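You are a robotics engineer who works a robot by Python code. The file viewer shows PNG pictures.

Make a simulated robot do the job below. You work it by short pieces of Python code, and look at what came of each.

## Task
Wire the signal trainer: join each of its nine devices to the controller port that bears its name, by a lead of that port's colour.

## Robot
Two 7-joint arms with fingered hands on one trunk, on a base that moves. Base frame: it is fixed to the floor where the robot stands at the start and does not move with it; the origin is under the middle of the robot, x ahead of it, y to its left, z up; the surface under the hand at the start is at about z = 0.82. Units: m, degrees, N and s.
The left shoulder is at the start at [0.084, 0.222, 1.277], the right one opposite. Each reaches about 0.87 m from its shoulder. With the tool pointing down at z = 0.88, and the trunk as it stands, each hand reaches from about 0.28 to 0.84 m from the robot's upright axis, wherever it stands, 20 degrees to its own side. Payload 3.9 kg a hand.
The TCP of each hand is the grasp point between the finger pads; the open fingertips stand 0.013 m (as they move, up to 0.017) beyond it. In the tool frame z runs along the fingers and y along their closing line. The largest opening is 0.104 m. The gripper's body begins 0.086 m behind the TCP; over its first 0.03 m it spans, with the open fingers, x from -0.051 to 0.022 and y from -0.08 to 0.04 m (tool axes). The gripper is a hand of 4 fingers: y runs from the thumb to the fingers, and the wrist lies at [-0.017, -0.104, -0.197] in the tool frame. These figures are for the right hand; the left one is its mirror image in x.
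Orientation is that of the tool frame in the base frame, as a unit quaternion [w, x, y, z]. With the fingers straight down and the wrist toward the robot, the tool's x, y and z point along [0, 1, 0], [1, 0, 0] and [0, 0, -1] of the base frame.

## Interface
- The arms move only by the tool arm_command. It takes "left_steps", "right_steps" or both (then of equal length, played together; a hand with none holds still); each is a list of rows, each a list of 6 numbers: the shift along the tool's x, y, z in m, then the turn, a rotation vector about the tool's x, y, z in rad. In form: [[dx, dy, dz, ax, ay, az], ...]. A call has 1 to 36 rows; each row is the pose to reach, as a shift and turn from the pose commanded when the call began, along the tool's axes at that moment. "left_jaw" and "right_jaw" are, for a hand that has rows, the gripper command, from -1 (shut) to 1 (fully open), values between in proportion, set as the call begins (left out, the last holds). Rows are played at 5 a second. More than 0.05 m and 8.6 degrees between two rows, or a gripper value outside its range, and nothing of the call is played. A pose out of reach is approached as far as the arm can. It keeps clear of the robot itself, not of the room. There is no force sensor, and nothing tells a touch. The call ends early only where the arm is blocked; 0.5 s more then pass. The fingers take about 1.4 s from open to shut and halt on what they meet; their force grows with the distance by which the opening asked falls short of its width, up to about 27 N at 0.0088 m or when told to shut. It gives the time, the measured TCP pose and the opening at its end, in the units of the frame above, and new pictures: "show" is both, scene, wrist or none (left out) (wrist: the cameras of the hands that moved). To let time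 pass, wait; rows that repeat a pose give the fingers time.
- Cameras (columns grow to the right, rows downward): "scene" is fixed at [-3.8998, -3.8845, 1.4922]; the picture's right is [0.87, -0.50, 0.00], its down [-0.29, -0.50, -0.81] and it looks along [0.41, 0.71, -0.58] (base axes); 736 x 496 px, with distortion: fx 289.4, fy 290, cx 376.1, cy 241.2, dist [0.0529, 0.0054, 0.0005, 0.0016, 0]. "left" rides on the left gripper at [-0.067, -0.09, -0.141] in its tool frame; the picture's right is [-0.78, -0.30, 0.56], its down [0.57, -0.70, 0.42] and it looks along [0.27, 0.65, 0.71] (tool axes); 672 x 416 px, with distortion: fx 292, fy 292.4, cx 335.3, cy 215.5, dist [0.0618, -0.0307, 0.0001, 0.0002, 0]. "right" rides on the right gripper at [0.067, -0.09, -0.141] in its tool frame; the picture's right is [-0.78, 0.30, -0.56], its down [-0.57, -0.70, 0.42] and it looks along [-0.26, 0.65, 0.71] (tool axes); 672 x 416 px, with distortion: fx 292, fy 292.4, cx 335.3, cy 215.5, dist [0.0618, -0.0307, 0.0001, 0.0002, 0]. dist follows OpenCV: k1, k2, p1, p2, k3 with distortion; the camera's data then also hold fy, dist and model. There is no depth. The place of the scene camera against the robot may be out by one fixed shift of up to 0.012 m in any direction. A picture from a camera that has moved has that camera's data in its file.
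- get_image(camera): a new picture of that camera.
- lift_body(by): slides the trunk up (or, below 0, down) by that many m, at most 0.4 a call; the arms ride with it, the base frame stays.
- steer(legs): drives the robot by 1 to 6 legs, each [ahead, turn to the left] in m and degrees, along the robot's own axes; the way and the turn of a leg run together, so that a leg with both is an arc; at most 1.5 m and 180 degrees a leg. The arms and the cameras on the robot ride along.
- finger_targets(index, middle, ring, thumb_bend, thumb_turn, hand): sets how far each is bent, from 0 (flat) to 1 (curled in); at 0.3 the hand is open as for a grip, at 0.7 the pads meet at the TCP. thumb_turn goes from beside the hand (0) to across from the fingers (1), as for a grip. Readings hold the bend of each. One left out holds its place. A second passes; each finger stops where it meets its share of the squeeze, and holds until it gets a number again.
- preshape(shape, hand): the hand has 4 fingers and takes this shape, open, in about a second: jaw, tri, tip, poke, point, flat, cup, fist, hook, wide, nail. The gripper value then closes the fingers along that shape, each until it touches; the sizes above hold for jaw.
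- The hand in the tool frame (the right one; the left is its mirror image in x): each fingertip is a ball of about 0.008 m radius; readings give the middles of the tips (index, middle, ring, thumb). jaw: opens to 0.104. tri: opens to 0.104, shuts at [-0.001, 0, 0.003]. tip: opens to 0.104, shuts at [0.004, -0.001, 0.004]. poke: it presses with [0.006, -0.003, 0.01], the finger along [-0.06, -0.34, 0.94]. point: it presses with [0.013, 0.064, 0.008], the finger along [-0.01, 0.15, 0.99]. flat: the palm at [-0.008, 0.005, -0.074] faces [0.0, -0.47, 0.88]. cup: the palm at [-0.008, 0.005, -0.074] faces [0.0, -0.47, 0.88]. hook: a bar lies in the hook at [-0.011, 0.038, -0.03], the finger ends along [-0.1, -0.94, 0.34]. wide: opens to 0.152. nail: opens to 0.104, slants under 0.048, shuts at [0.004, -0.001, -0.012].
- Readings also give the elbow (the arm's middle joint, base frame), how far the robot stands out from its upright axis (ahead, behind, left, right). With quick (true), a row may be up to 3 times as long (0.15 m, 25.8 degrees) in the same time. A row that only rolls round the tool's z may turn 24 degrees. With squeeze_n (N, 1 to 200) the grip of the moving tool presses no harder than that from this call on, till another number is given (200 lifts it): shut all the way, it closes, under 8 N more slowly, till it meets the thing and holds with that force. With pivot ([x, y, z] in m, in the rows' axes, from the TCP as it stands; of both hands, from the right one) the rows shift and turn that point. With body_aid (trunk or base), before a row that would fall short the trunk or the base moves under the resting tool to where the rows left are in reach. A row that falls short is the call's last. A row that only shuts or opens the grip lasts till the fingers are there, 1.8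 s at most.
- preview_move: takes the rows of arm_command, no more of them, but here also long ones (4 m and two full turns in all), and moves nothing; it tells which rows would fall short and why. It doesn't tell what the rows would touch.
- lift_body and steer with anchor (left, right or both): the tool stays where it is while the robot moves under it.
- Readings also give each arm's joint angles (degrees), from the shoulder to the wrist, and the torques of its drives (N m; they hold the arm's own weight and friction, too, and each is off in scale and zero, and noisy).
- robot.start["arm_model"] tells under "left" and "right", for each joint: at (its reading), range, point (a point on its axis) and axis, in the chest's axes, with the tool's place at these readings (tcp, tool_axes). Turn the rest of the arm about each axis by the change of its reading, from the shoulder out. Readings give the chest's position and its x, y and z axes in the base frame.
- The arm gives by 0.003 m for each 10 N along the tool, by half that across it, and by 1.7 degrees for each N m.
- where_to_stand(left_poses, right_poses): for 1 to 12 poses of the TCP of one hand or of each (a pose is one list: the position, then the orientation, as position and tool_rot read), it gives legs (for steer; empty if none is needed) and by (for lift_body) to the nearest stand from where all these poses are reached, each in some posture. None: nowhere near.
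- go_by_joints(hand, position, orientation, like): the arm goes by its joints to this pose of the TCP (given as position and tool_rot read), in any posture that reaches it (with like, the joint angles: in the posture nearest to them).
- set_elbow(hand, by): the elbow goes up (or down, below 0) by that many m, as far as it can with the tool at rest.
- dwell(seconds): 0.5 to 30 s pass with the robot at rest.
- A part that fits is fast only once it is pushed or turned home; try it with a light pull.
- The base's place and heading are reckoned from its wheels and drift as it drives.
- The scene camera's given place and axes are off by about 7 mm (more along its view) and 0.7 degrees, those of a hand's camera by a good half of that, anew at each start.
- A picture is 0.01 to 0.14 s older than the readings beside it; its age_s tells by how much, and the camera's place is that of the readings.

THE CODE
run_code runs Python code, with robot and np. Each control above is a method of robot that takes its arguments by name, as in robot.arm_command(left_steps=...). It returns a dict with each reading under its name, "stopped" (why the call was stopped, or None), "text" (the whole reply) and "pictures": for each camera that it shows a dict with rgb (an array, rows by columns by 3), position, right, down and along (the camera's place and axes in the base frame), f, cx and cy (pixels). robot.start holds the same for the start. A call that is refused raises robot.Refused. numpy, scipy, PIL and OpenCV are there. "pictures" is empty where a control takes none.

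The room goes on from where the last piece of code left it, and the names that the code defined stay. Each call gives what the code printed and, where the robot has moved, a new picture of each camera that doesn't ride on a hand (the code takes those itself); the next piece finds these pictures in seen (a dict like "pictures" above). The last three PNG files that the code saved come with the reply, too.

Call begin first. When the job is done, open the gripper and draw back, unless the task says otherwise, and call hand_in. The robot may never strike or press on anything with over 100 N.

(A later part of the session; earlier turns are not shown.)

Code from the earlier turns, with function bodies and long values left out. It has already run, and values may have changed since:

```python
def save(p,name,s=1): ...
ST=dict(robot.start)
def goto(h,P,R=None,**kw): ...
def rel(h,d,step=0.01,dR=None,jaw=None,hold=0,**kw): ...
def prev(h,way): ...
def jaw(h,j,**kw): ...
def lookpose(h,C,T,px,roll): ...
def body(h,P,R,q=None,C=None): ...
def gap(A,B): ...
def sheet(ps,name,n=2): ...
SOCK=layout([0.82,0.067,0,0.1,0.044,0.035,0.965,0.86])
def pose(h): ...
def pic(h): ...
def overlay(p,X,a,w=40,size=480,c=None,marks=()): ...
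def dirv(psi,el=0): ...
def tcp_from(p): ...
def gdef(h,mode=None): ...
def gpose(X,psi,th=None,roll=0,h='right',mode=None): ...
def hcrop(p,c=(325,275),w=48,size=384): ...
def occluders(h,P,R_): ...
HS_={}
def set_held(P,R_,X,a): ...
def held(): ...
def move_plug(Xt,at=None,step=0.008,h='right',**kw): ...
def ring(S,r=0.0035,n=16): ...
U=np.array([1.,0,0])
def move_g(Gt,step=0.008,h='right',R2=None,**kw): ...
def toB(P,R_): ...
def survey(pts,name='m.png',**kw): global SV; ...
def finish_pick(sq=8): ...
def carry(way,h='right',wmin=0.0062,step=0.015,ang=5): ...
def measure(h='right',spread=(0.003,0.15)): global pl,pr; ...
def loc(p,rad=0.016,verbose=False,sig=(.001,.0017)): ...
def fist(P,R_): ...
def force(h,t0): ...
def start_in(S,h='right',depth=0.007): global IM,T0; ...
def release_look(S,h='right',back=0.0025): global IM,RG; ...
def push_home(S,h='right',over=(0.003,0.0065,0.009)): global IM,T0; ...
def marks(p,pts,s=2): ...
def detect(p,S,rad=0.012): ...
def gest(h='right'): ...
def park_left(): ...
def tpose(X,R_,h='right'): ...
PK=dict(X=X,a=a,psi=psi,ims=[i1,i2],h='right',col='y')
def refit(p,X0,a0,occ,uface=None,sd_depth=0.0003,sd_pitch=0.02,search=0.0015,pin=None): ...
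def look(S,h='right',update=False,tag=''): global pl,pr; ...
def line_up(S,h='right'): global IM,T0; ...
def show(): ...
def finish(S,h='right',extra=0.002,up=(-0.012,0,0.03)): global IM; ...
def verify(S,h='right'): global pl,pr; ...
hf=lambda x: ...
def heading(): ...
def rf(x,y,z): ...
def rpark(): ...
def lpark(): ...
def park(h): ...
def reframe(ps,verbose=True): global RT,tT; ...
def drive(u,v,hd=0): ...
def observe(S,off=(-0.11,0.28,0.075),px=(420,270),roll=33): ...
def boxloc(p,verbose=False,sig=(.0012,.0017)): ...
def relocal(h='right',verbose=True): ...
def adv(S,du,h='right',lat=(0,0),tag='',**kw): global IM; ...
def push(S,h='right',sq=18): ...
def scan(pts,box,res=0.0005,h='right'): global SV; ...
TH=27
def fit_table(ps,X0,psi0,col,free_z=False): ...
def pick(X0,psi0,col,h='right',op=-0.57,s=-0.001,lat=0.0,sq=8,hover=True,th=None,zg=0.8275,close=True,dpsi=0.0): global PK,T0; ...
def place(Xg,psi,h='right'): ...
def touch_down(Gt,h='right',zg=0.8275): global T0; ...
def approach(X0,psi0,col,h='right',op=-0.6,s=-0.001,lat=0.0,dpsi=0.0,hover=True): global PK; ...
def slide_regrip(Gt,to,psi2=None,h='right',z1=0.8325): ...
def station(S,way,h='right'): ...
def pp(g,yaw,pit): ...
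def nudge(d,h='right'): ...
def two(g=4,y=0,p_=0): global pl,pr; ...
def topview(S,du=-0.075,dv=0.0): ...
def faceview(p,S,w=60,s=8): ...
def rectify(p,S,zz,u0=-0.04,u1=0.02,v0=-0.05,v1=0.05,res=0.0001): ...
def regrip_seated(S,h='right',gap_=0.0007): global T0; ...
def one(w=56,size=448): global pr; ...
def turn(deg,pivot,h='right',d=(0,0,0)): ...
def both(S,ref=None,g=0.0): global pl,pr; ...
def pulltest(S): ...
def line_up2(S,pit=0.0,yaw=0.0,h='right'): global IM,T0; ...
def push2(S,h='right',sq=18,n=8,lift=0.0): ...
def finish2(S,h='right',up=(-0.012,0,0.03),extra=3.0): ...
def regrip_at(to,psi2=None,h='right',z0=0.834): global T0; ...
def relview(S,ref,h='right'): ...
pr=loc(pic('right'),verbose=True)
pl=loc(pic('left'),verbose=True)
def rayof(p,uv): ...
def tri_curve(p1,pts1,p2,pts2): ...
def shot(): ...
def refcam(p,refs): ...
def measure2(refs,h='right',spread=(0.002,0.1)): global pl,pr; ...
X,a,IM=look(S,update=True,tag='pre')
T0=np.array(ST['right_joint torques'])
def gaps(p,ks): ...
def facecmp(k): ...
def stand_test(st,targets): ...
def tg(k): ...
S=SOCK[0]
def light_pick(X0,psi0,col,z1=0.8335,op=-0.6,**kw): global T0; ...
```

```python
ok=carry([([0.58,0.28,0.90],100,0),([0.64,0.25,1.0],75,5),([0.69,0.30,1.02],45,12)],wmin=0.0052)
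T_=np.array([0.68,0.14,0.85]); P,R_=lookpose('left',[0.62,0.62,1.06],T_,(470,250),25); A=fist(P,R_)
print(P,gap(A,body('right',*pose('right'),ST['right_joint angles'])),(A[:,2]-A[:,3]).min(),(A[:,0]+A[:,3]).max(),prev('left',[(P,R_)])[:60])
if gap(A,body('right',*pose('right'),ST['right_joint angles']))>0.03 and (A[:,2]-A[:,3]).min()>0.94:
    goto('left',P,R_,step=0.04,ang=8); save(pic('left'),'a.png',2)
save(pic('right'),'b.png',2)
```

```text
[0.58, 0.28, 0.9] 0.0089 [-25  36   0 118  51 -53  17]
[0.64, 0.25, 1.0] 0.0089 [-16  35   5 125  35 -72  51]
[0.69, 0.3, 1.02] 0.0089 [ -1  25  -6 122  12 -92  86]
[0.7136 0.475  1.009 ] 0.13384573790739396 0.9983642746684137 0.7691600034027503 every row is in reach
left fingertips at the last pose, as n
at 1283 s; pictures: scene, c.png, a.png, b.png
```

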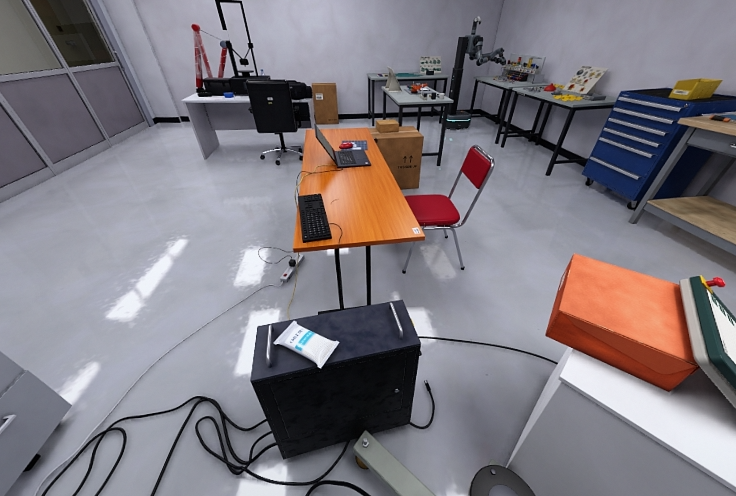

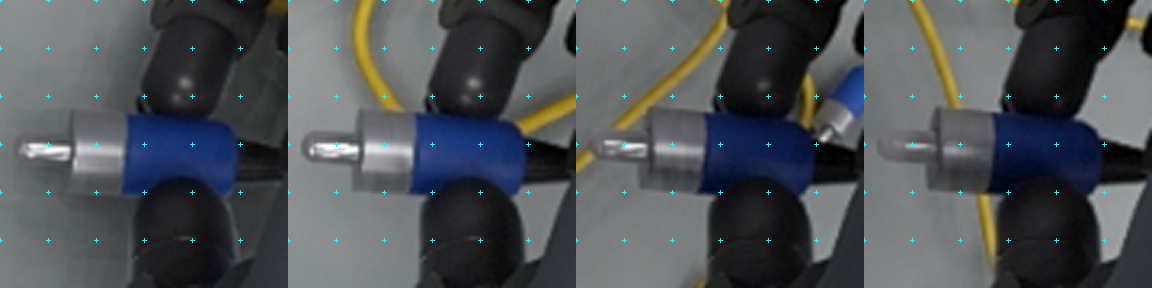

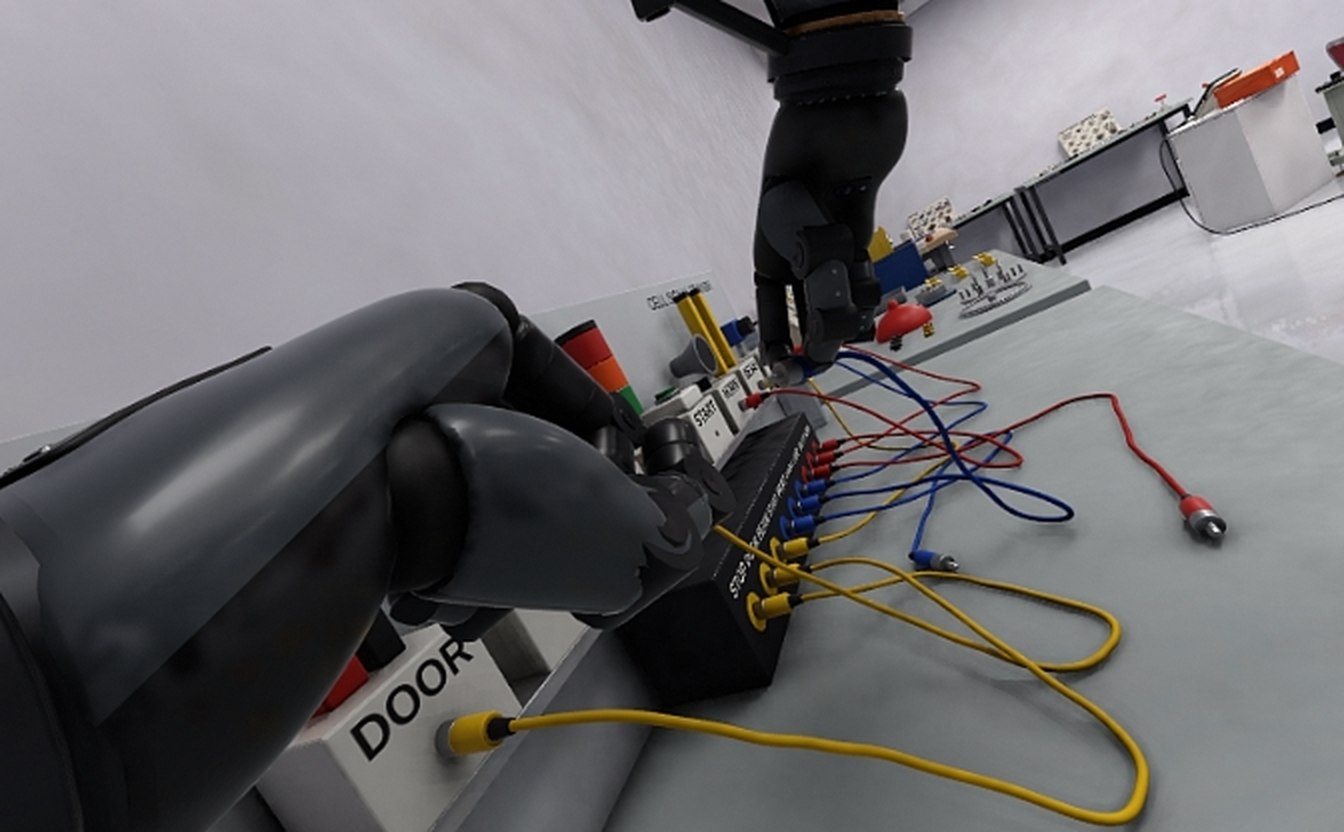

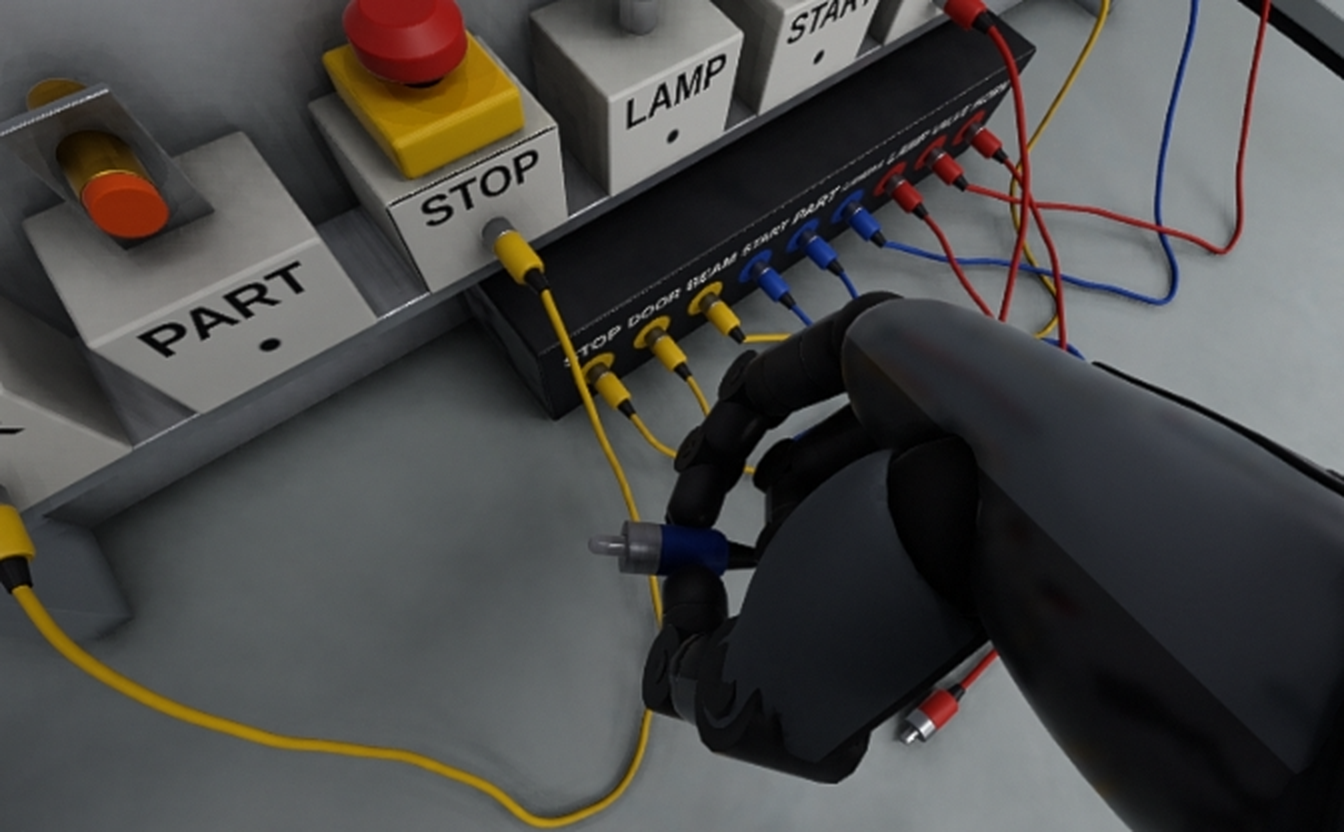

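```python
S=SOCK[1]; v=S[1]
park('left')
station(S,[([0.72,0.355,1.0],20,18),([0.75,v,0.969],-4,20),([0.775,v,0.969],-4,20)])
```

```text
[0.72, 0.355, 1.0] 0.0089 [   8   13  -14  111   -3 -101  112]
[0.75, np.float64(0.36700000000000005), 0.969] 0.0089 [  16   12  -19   97   -3 -103  141]
[0.775, np.float64(0.36700000000000005), 0.969] 0.0089 [  20   12  -19   92   -3 -102  141]
obs [0.7794 0.5018 1.0205] zmin 1.002 umax 0.825 gap 0.071
left [ 33.  15. -25.  73. 112. -49. -79.]
right loc [1] [ 3.  -0.7  0.7  0.3  0.6  0.1] res 0.01
left loc [1] [ 0.1 -0.1  0.   0.1  0.1 -0. ] res 0.00
 plug [0.7747 0.3692 0.9672] yaw -0.4 pitch 14.8 tip [0.7984 0.369  0.9734] [(191, 197), (77, 92)] rms 0.59 sd [0.0567 0.0411 0.1344 0.1502 0.4008]
  in grip (along,side,down) mm [ 1.4203 -1.3244  2.6459] angles [ -8.2507 -12.7154]
at 1295 s; pictures: scene, a.png
```

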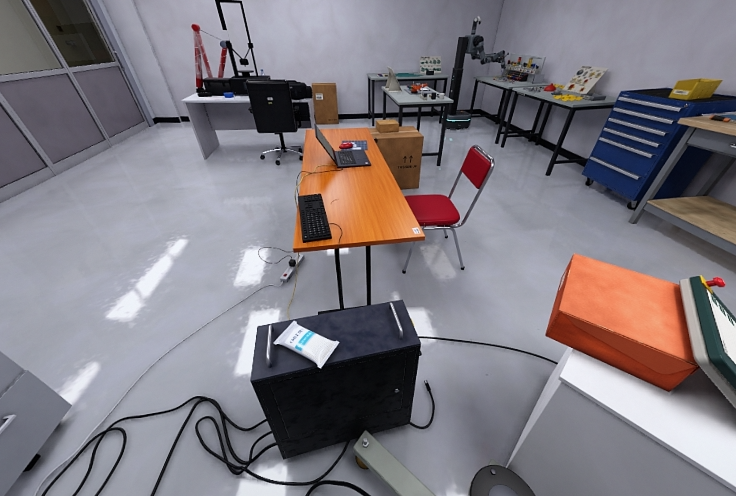

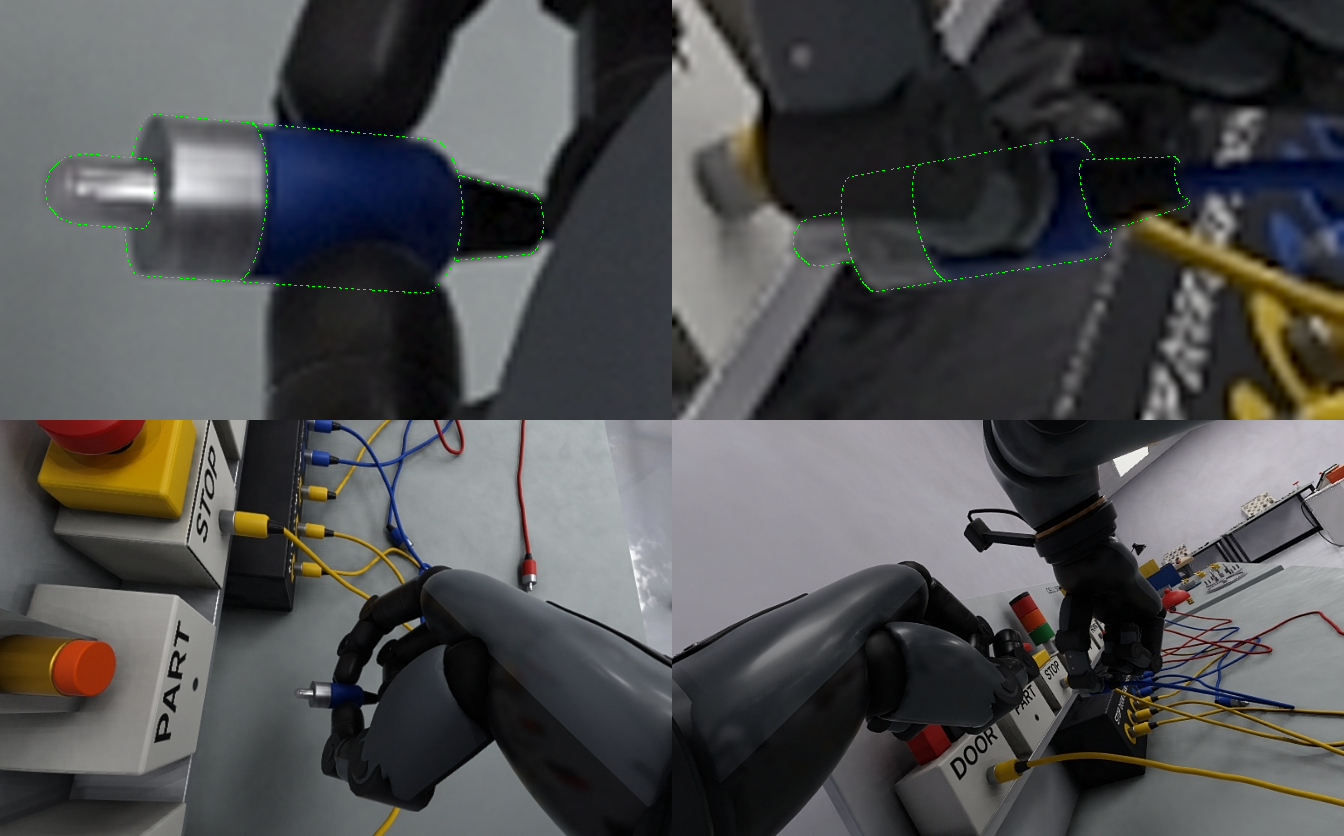

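```python
line_up2(S,11.5,-1.0)
X,a=held(); e=(S-X-a*0.0245)[1:]; HS_['cmd']=X[0]
X,a,F=adv(S,S[0]-0.0275+0.003-X[0],lat=np.clip(e*0.5,-.0007,.0007)); X,a,F=adv(S,0.0025)
show()
```

```text
pre lm [] slip [ 0.1  0.4 -0. ] yaw -0.1 pitch 11.2 tipc-sock [-8.5  1.2 -1.1] gap 14.4 w 0.0083 q 0.93
pre lm [] slip [ 0. -0. -0.] yaw -1.2 pitch 11.7 tipc-sock [-7.5 -0.4  0.8] gap 13.4 w 0.0083 q 0.94
pre lm [] slip [-0.1  0.   0. ] yaw -1.3 pitch 11.6 tipc-sock [-7.2 -0.3  0.3] gap 13.0 w 0.0083 q 0.94
 cmd 3.0 F [ 1.4 -0.5  0.1] lm [] slip [-0.2  0.1  0. ] yaw 0.3 pitch 11.5 tipc-sock [-2.5 -0.2 -0.1] gap 8.3 w 0.0083 q 0.92
 cmd 5.5 F [3.  0.  0.6] lm [] slip [-0.5 -0.3  0.1] yaw 0.2 pitch 11.5 tipc-sock [-1.4 -0.1  0.5] gap 7.3 w 0.0079 q 0.89
at 1301 s; pictures: scene, a.png
```

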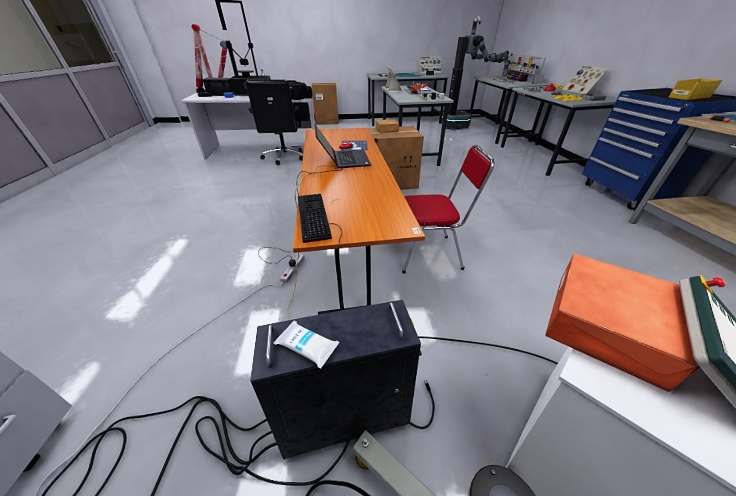

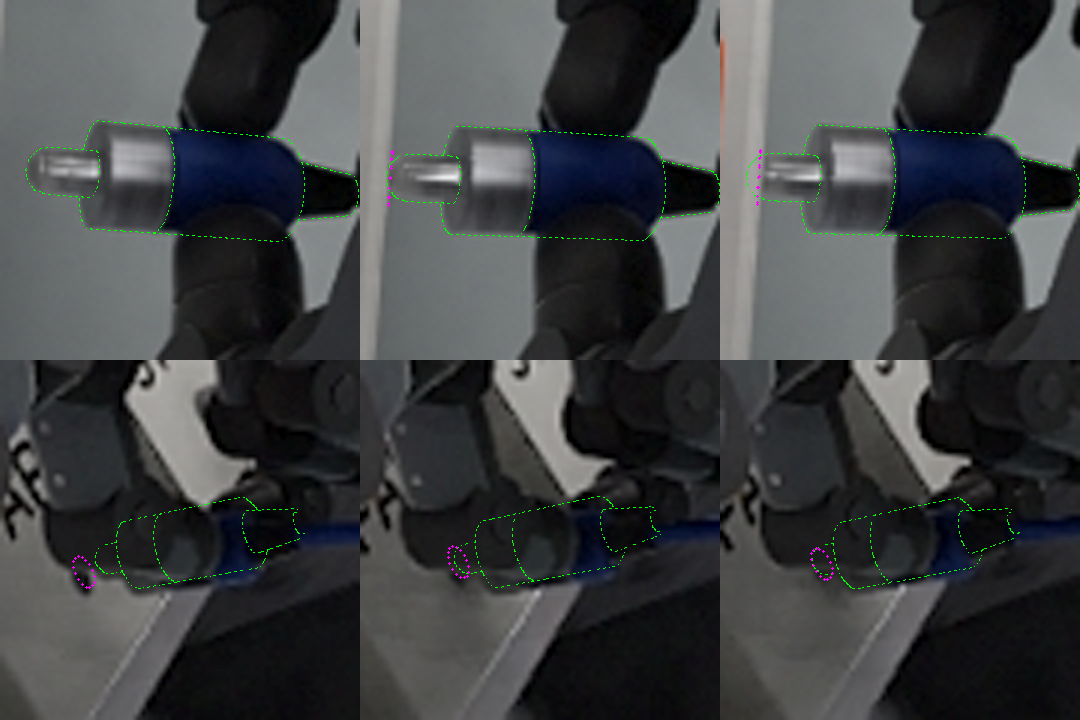

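```python
def level(S,dz,du=0.0004):
    global IM
    X,a=held(); move_plug(X+[du,0,dz],step=0.001); HS_['cmd']+=du
    X,a=held(); d=np.array([a[0],a[1],0]); d/=np.linalg.norm(d); sp=np.clip((S[2]-X[2])/0.0245,-0.3,0.3); a=d*np.sqrt(1-sp**2)+[0,0,sp]; set_held(HS_['P'],HS_['R'],X,a)
    X,a,im=look(S,update=True,tag='level F %s'%force('right',T0).round(1)); IM+=im
IM=[]
level(S,0.0025); level(S,0.0025)
X,a=held(); occ=occluders('right',HS_['P'],HS_['R'])
Xl,al,ql=refit(pl,X,a,occ,S[0],search=0.0012); print('left fit',((Xl-X)*1000).round(1),'pitch %.1f'%np.degrees(np.arcsin(al[2])),ql)
Xn,an,qn=refit(pl,SOCK[0]-U*0.019,U,None,SOCK[0][0],search=0.0015); print('ref',((Xn+an*0.0185-SOCK[0])*1000).round(1),qn)
sheet([overlay(pr,X,a,56,672,None,ring(S)),overlay(pl,X,a,33,672,None,ring(S))],'a.png')
```

```text
level F [3.1 0.  1.8] lm [] slip [-0.9 -0.2  0.2] yaw 0.2 pitch 4.5 tipc-sock [-1.2 -0.3 -1.2] gap 7.2 w 0.0074 q 0.81
level F [ 3.1 -0.4  1.7] lm [] slip [-0.1 -0.   0. ] yaw 1.7 pitch 1.4 tipc-sock [-0.6 -0.1  1. ] gap 6.6 w 0.0071 q 0.86
left fit [ 0.5  0.6 -1.3] pitch 2.1 0.782608695652174
ref [ 0.2  0.8 -0.4] 0.896
at 1303 s; pictures: scene, a.png
```

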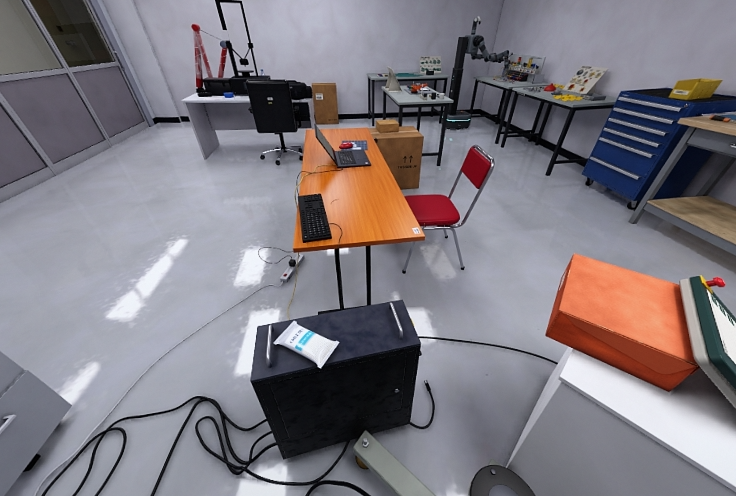

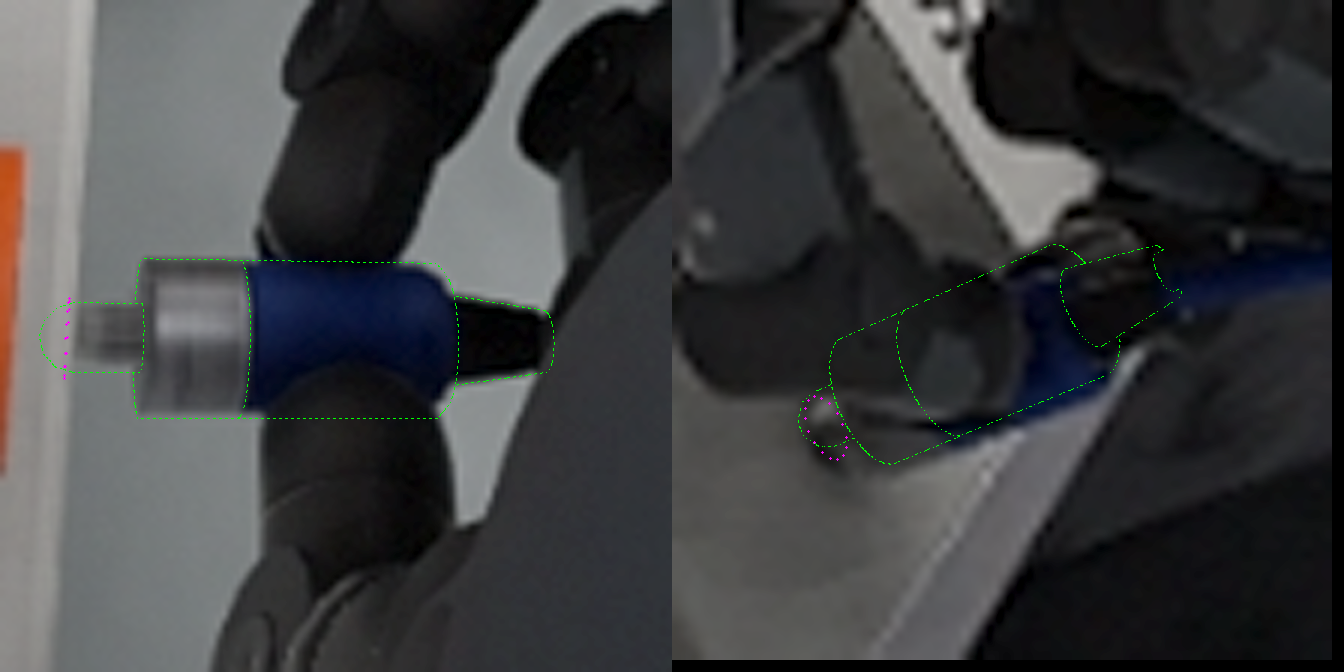

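```python
def push3(S,h='right',sq=18,n=8,dz0=0.0):
    x0=HS_['x'].copy(); X,a=held()
    jaw(h,-1,squeeze_n=sq); done=False; tot=0
    for k in range(n):
        yaw=np.degrees(np.arctan2(a[1],a[0]))
        if abs(yaw)>1.8 and abs(tot)<6:
            d=-float(np.clip(0.75*yaw,-2.5,2.5)); tot+=d; turn(d,S); X,a=held()
        X,a,F=adv(S,0.0024,h,lat=np.array([0.0002,dz0 if k==0 else 0.0]))
        p=pic(h); Xr,ar,q=refit(p,*held(),occluders(h,*tcp_from(p)),S[0],search=0.003); gr=(S[0]-(Xr+ar*0.0185)[0])*1000; print('      gap by reading %.1f'%gr)
        g_=S[0]-(X+a*0.0185)[0]
        if g_<0.001 and gr<1.5: done=True; break
        if F[0]>17 or ST[h+'_width']<0.0033 or np.linalg.norm(HS_['x']-x0)>0.008 or a[0]<np.cos(np.radians(9)): break
    show(); return done
ok=push3(S,dz0=0.0007); print(ok); save(pr,'b.png',2)
```

```text
cmd 8.7 F [6.3 0.3 1.4] lm [] slip [-0.4  0.2  0.1] yaw 1.7 pitch 1.4 tipc-sock [ 0.3 -0.3  1.2] gap 5.7 w 0.0056 q 0.92
      gap by reading 4.2
 cmd 11.1 F [7.9 0.8 1.7] lm [] slip [-0.5 -0.1  0.1] yaw 1.2 pitch 1.4 tipc-sock [ 0.5 -0.3  1. ] gap 5.5 w 0.0055 q 0.86
      gap by reading 3.5
 cmd 13.5 F [9.6 1.  1.8] lm [] slip [-0.5 -0.   0.1] yaw 1.7 pitch 1.4 tipc-sock [ 1.1 -0.1  0.9] gap 4.9 w 0.0052 q 0.79
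      gap by reading 2.8
 cmd 15.9 F [12.   1.1  2.6] lm [] slip [-0.2 -0.1  0. ] yaw 2.0 pitch 1.3 tipc-sock [ 2.  -0.1  1.4] gap 4.0 w 0.0052 q 0.81
      gap by reading 1.7
F [9.4 0.3 2.4] w 0.0055 None
 cmd 18.3 F [9.9 0.8 2.5] lm [] slip [ 0.2 -0.1 -0. ] yaw -1.3 pitch 1.3 tipc-sock [ 6.1 -0.   1.9] gap -0.1 w 0.0055 q 0.80
      gap by reading -1.6
True
at 1307 s; pictures: scene, a.png, b.png
```

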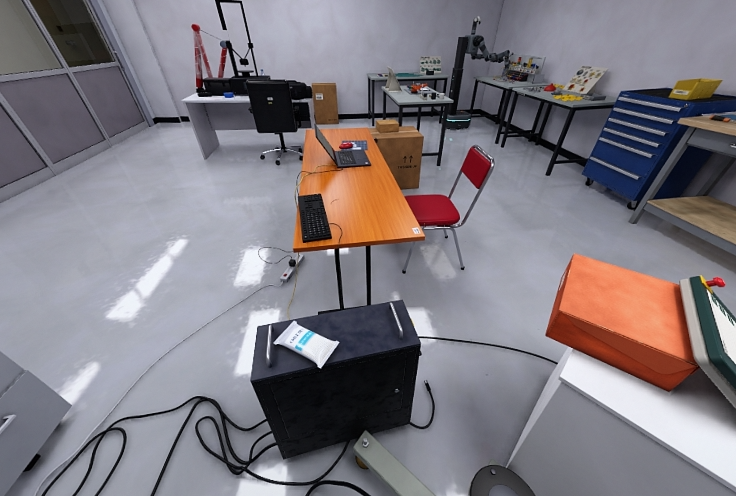

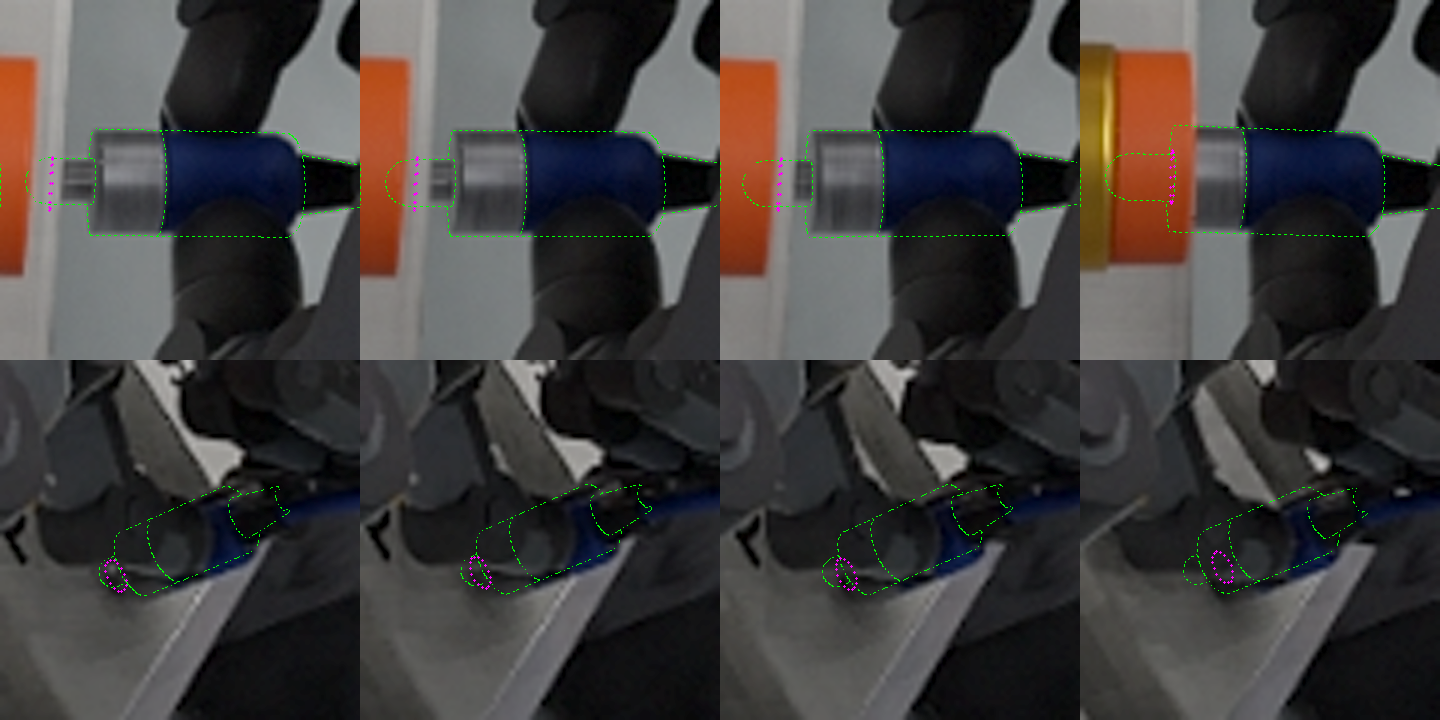

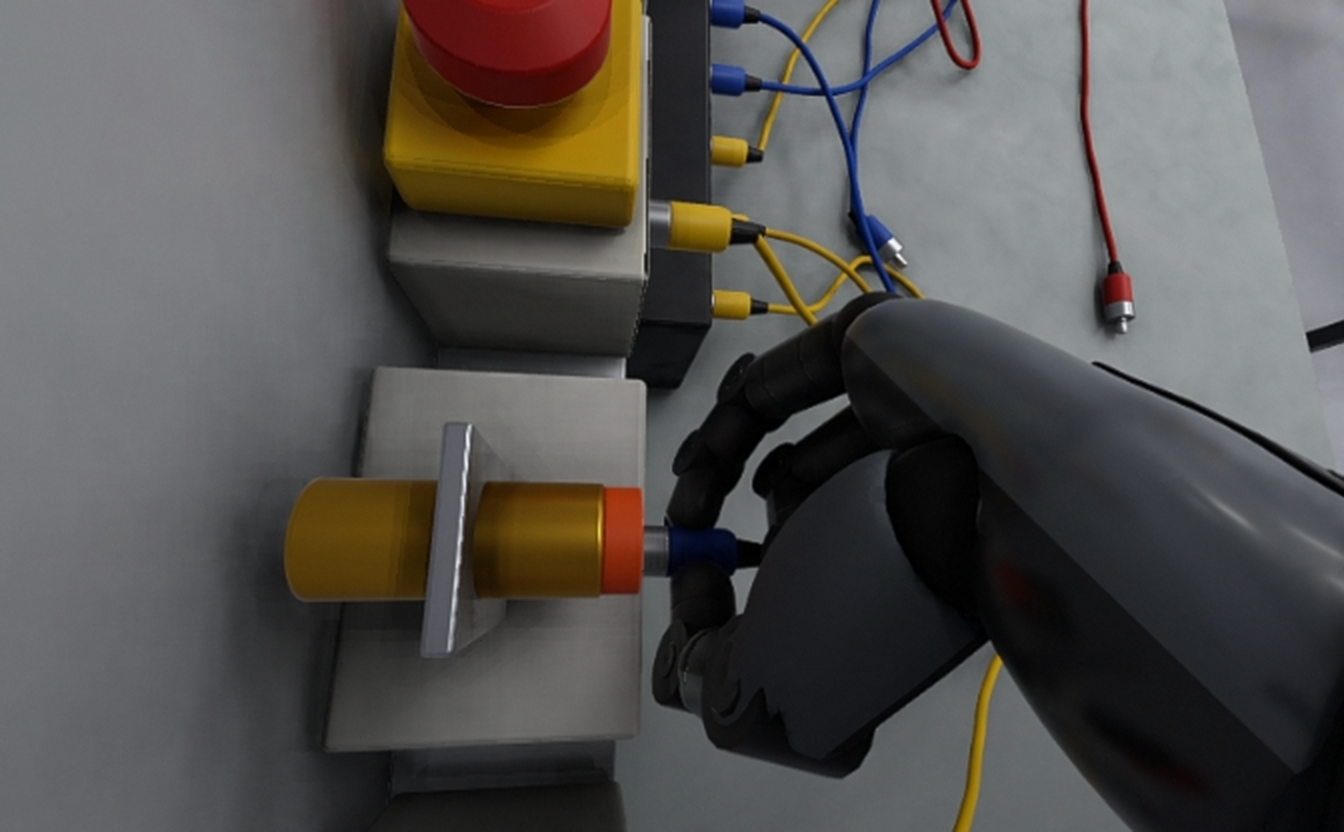

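```python
nudge([1.5,0,0]); finish(S,extra=0.001,up=(-0.02,0,0.02))
gaps(pr,[1,2]); facecmp(1)
rel('right',[-0.06,0,0.04],step=0.03); park('left')
goto('right',*gpose([0.66,0.22,1.02],70,10,5),step=0.04,ang=8)
scan([([0.68,0.12,1.0],100),([0.58,0.08,0.97],145),([0.70,0.0,1.02],110)],(0.40,0.85,-0.15,0.65))
```

```text
F [13.4  0.4  1.3] w 0.0057
final F [15.1  0.5  0.5]
unloaded F [2.7 0.7 1.5]
right loc NONE
left loc NONE
VERIFY gap -2.5 mm, lateral [1.5 0.3] q 0.95
1 gap -2.5 front lat [1.1 0.3] yaw -1.2 q 0.95
2 gap -2.5 front lat [ 1.3 -0.4] yaw -0.2 q 0.94
lm 1 [0.2 1.2 0. ] yaw -0.4 0.9732620320855615
at 1326 s; pictures: scene, b.png, a.png, m.png
```

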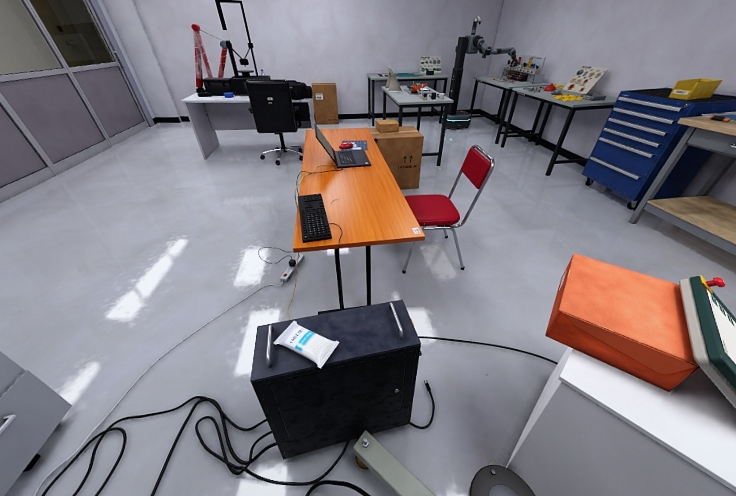

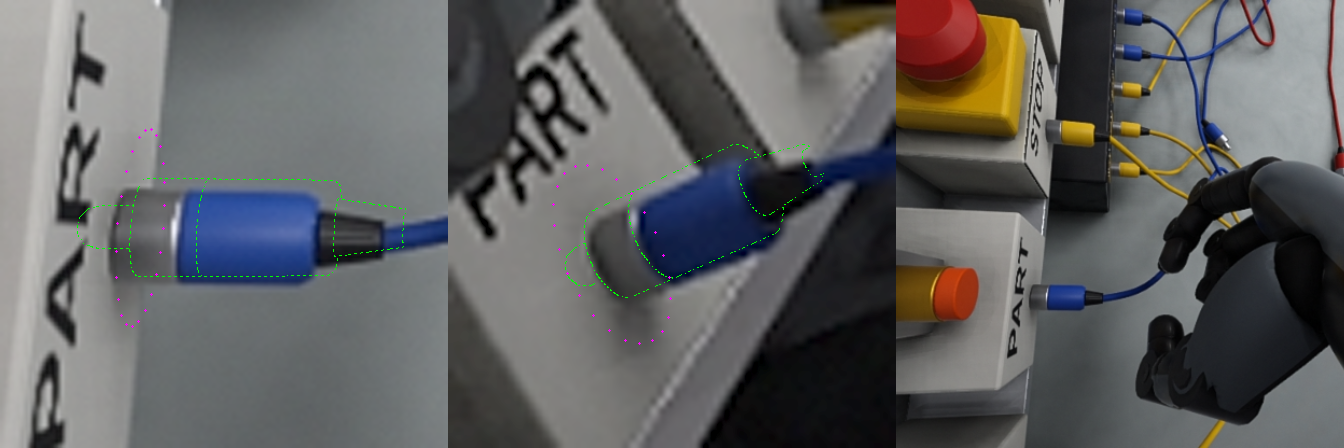

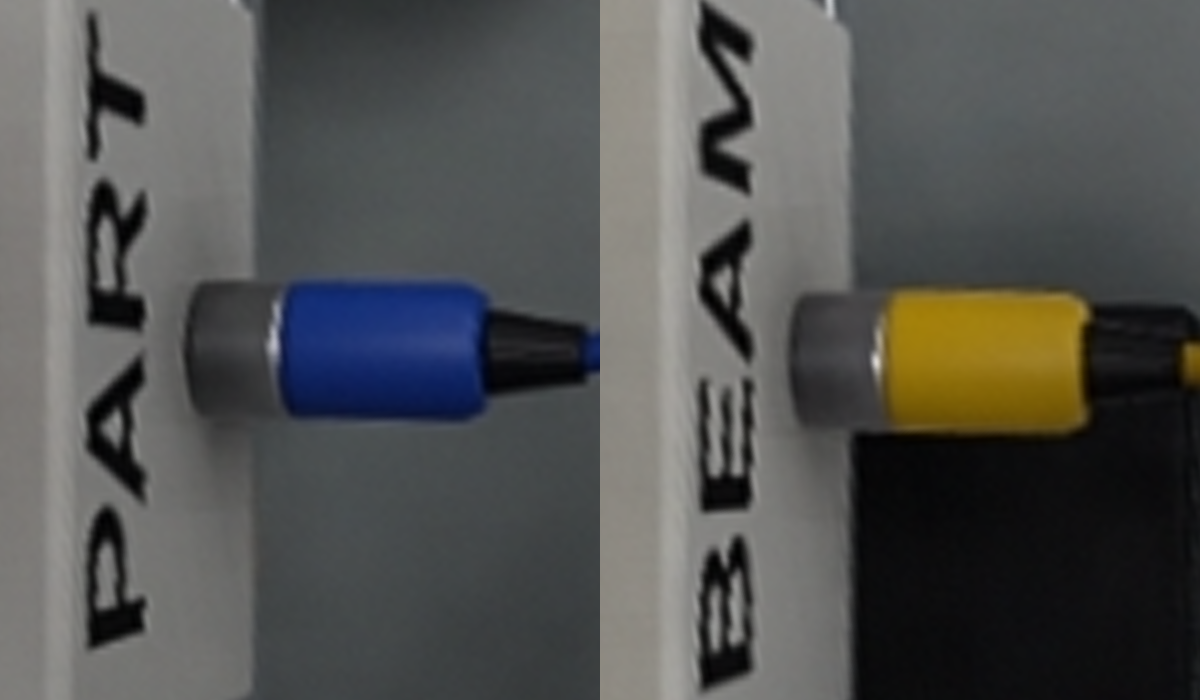

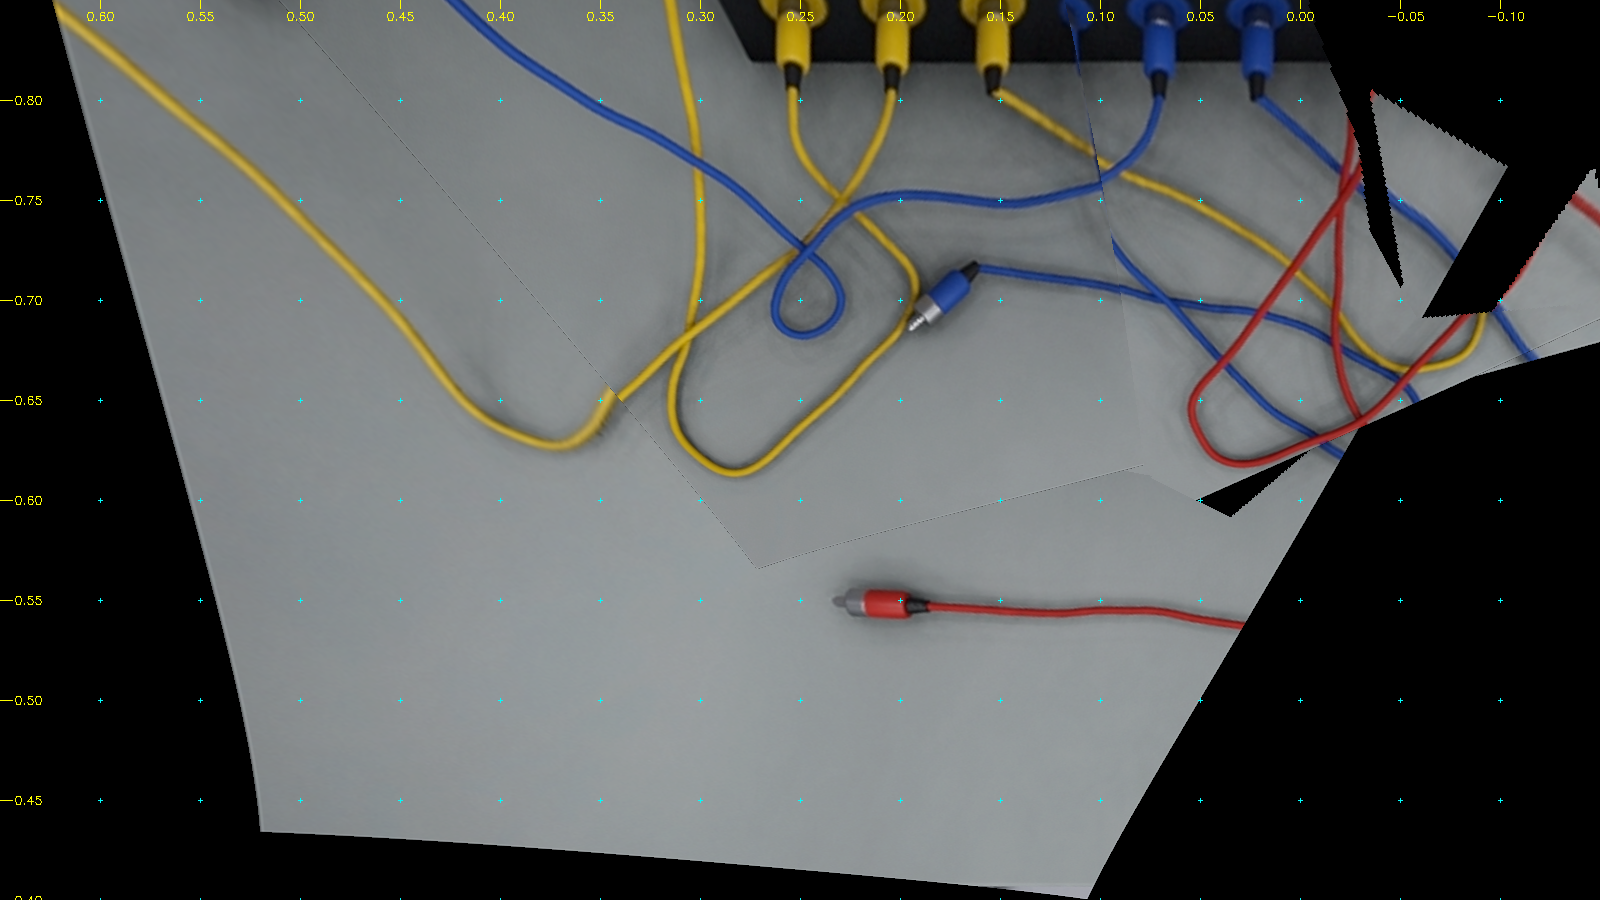

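```python
OBS=np.array([np.r_[SOCK[k]-U*t,0.007 if t<0.028 else 0.004] for k in range(18) if k not in (3,4) for t in np.arange(0.004,0.04,0.005)])
def clear(P,R_):
    B=body('right',P,R_); D=np.linalg.norm(B[:,None,:3]-OBS[None,:,:3],axis=2)-B[:,None,3]-OBS[None,:,3]; i,j=np.unravel_index(D.argmin(),D.shape)
    return round(D.min(),3),i,OBS[j,:3].round(3),'umax',(B[:,0]+B[:,3]).max().round(3)
for ps_ in (133,120,110,100):
    for th in (27,15):
        print(ps_,th,clear(*gpose([0.703,0.177,0.833],ps_,th,0)),clear(*gpose(np.array([0.703,0.177,0.872])-0.04*dirv(ps_),ps_,th,0)))
print(body('right',*gpose([0.703,0.177,0.833],115,27,0)).round(3))
goto('right',*gpose([0.64,0.15,0.93],110,TH,0),step=0.04,ang=8); V1=loc(pic('right')); save(V1,'a.png',2)
goto('right',*gpose([0.66,0.16,0.95],50,TH,10),step=0.04,ang=8); V2=loc(pic('right')); save(V2,'b.png',2)
```

```text
133 27 (np.float64(-0.007), np.int64(4), array([0.781, 0.155, 0.86 ]), 'umax', np.float64(0.787)) (np.float64(0.001), np.int64(5), array([0.781, 0.111, 0.86 ]), 'umax', np.float64(0.814))
133 15 (np.float64(0.002), np.int64(4), array([0.781, 0.155, 0.86 ]), 'umax', np.float64(0.782)) (np.float64(0.01), np.int64(5), array([0.781, 0.111, 0.86 ]), 'umax', np.float64(0.809))
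120 27 (np.float64(0.009), np.int64(4), array([0.781, 0.111, 0.86 ]), 'umax', np.float64(0.778)) (np.float64(0.012), np.int64(5), array([0.781, 0.111, 0.86 ]), 'umax', np.float64(0.798))
120 15 (np.float64(0.012), np.int64(4), array([0.781, 0.155, 0.86 ]), 'umax', np.float64(0.775)) (np.float64(0.016), np.int64(2), array([0.781, 0.155, 0.86 ]), 'umax', np.float64(0.795))
110 27 (np.float64(0.01), np.int64(4), array([0.781, 0.111, 0.86 ]), 'umax', np.float64(0.772)) (np.float64(0.019), np.int64(2), array([0.781, 0.155, 0.86 ]), 'umax', np.float64(0.786))
110 15 (np.float64(0.018), np.int64(4), array([0.781, 0.111, 0.86 ]), 'umax', np.float64(0.769)) (np.float64(0.02), np.int64(2), array([0.781, 0.155, 0.86 ]), 'umax', np.float64(0.782))
100 27 (np.float64(0.015), np.int64(3), array([0.781, 0.155, 0.86 ]), 'umax', np.float64(0.769)) (np.float64(0.027), np.int64(2), array([0.781, 0.111, 0.86 ]), 'umax', np.float64(0.776))
100 15 (np.float64(0.021), np.int64(3), array([0.781, 0.155, 0.86 ]), 'umax', np.float64(0.767)) (np.float64(0.028), np.int64(2), array([0.781, 0.155, 0.86 ]), 'umax', np.float64(0.774))
[[0.715 0.188 0.817 0.01 ]
 [0.687 0.177 0.818 0.01 ]
 [0.746 0.184 0.845 0.012]
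 [0.758 0.168 0.88  0.015]
 [0.759 0.127 0.861 0.015]
 [0.733 0.137 0.832 0.012]
 [0.666 0.153 0.86  0.015]
 [0.672 0.123 0.9   0.03 ]
 [0.723 0.124 0.901 0.04 ]
 [0.683 0.096 0.942 0.04 ]
 [0.641 0.061 0.999 0.05 ]
 [0.633 0.162 0.984 0.03 ]]
at 1329 s; pictures: scene, a.png, b.png
```

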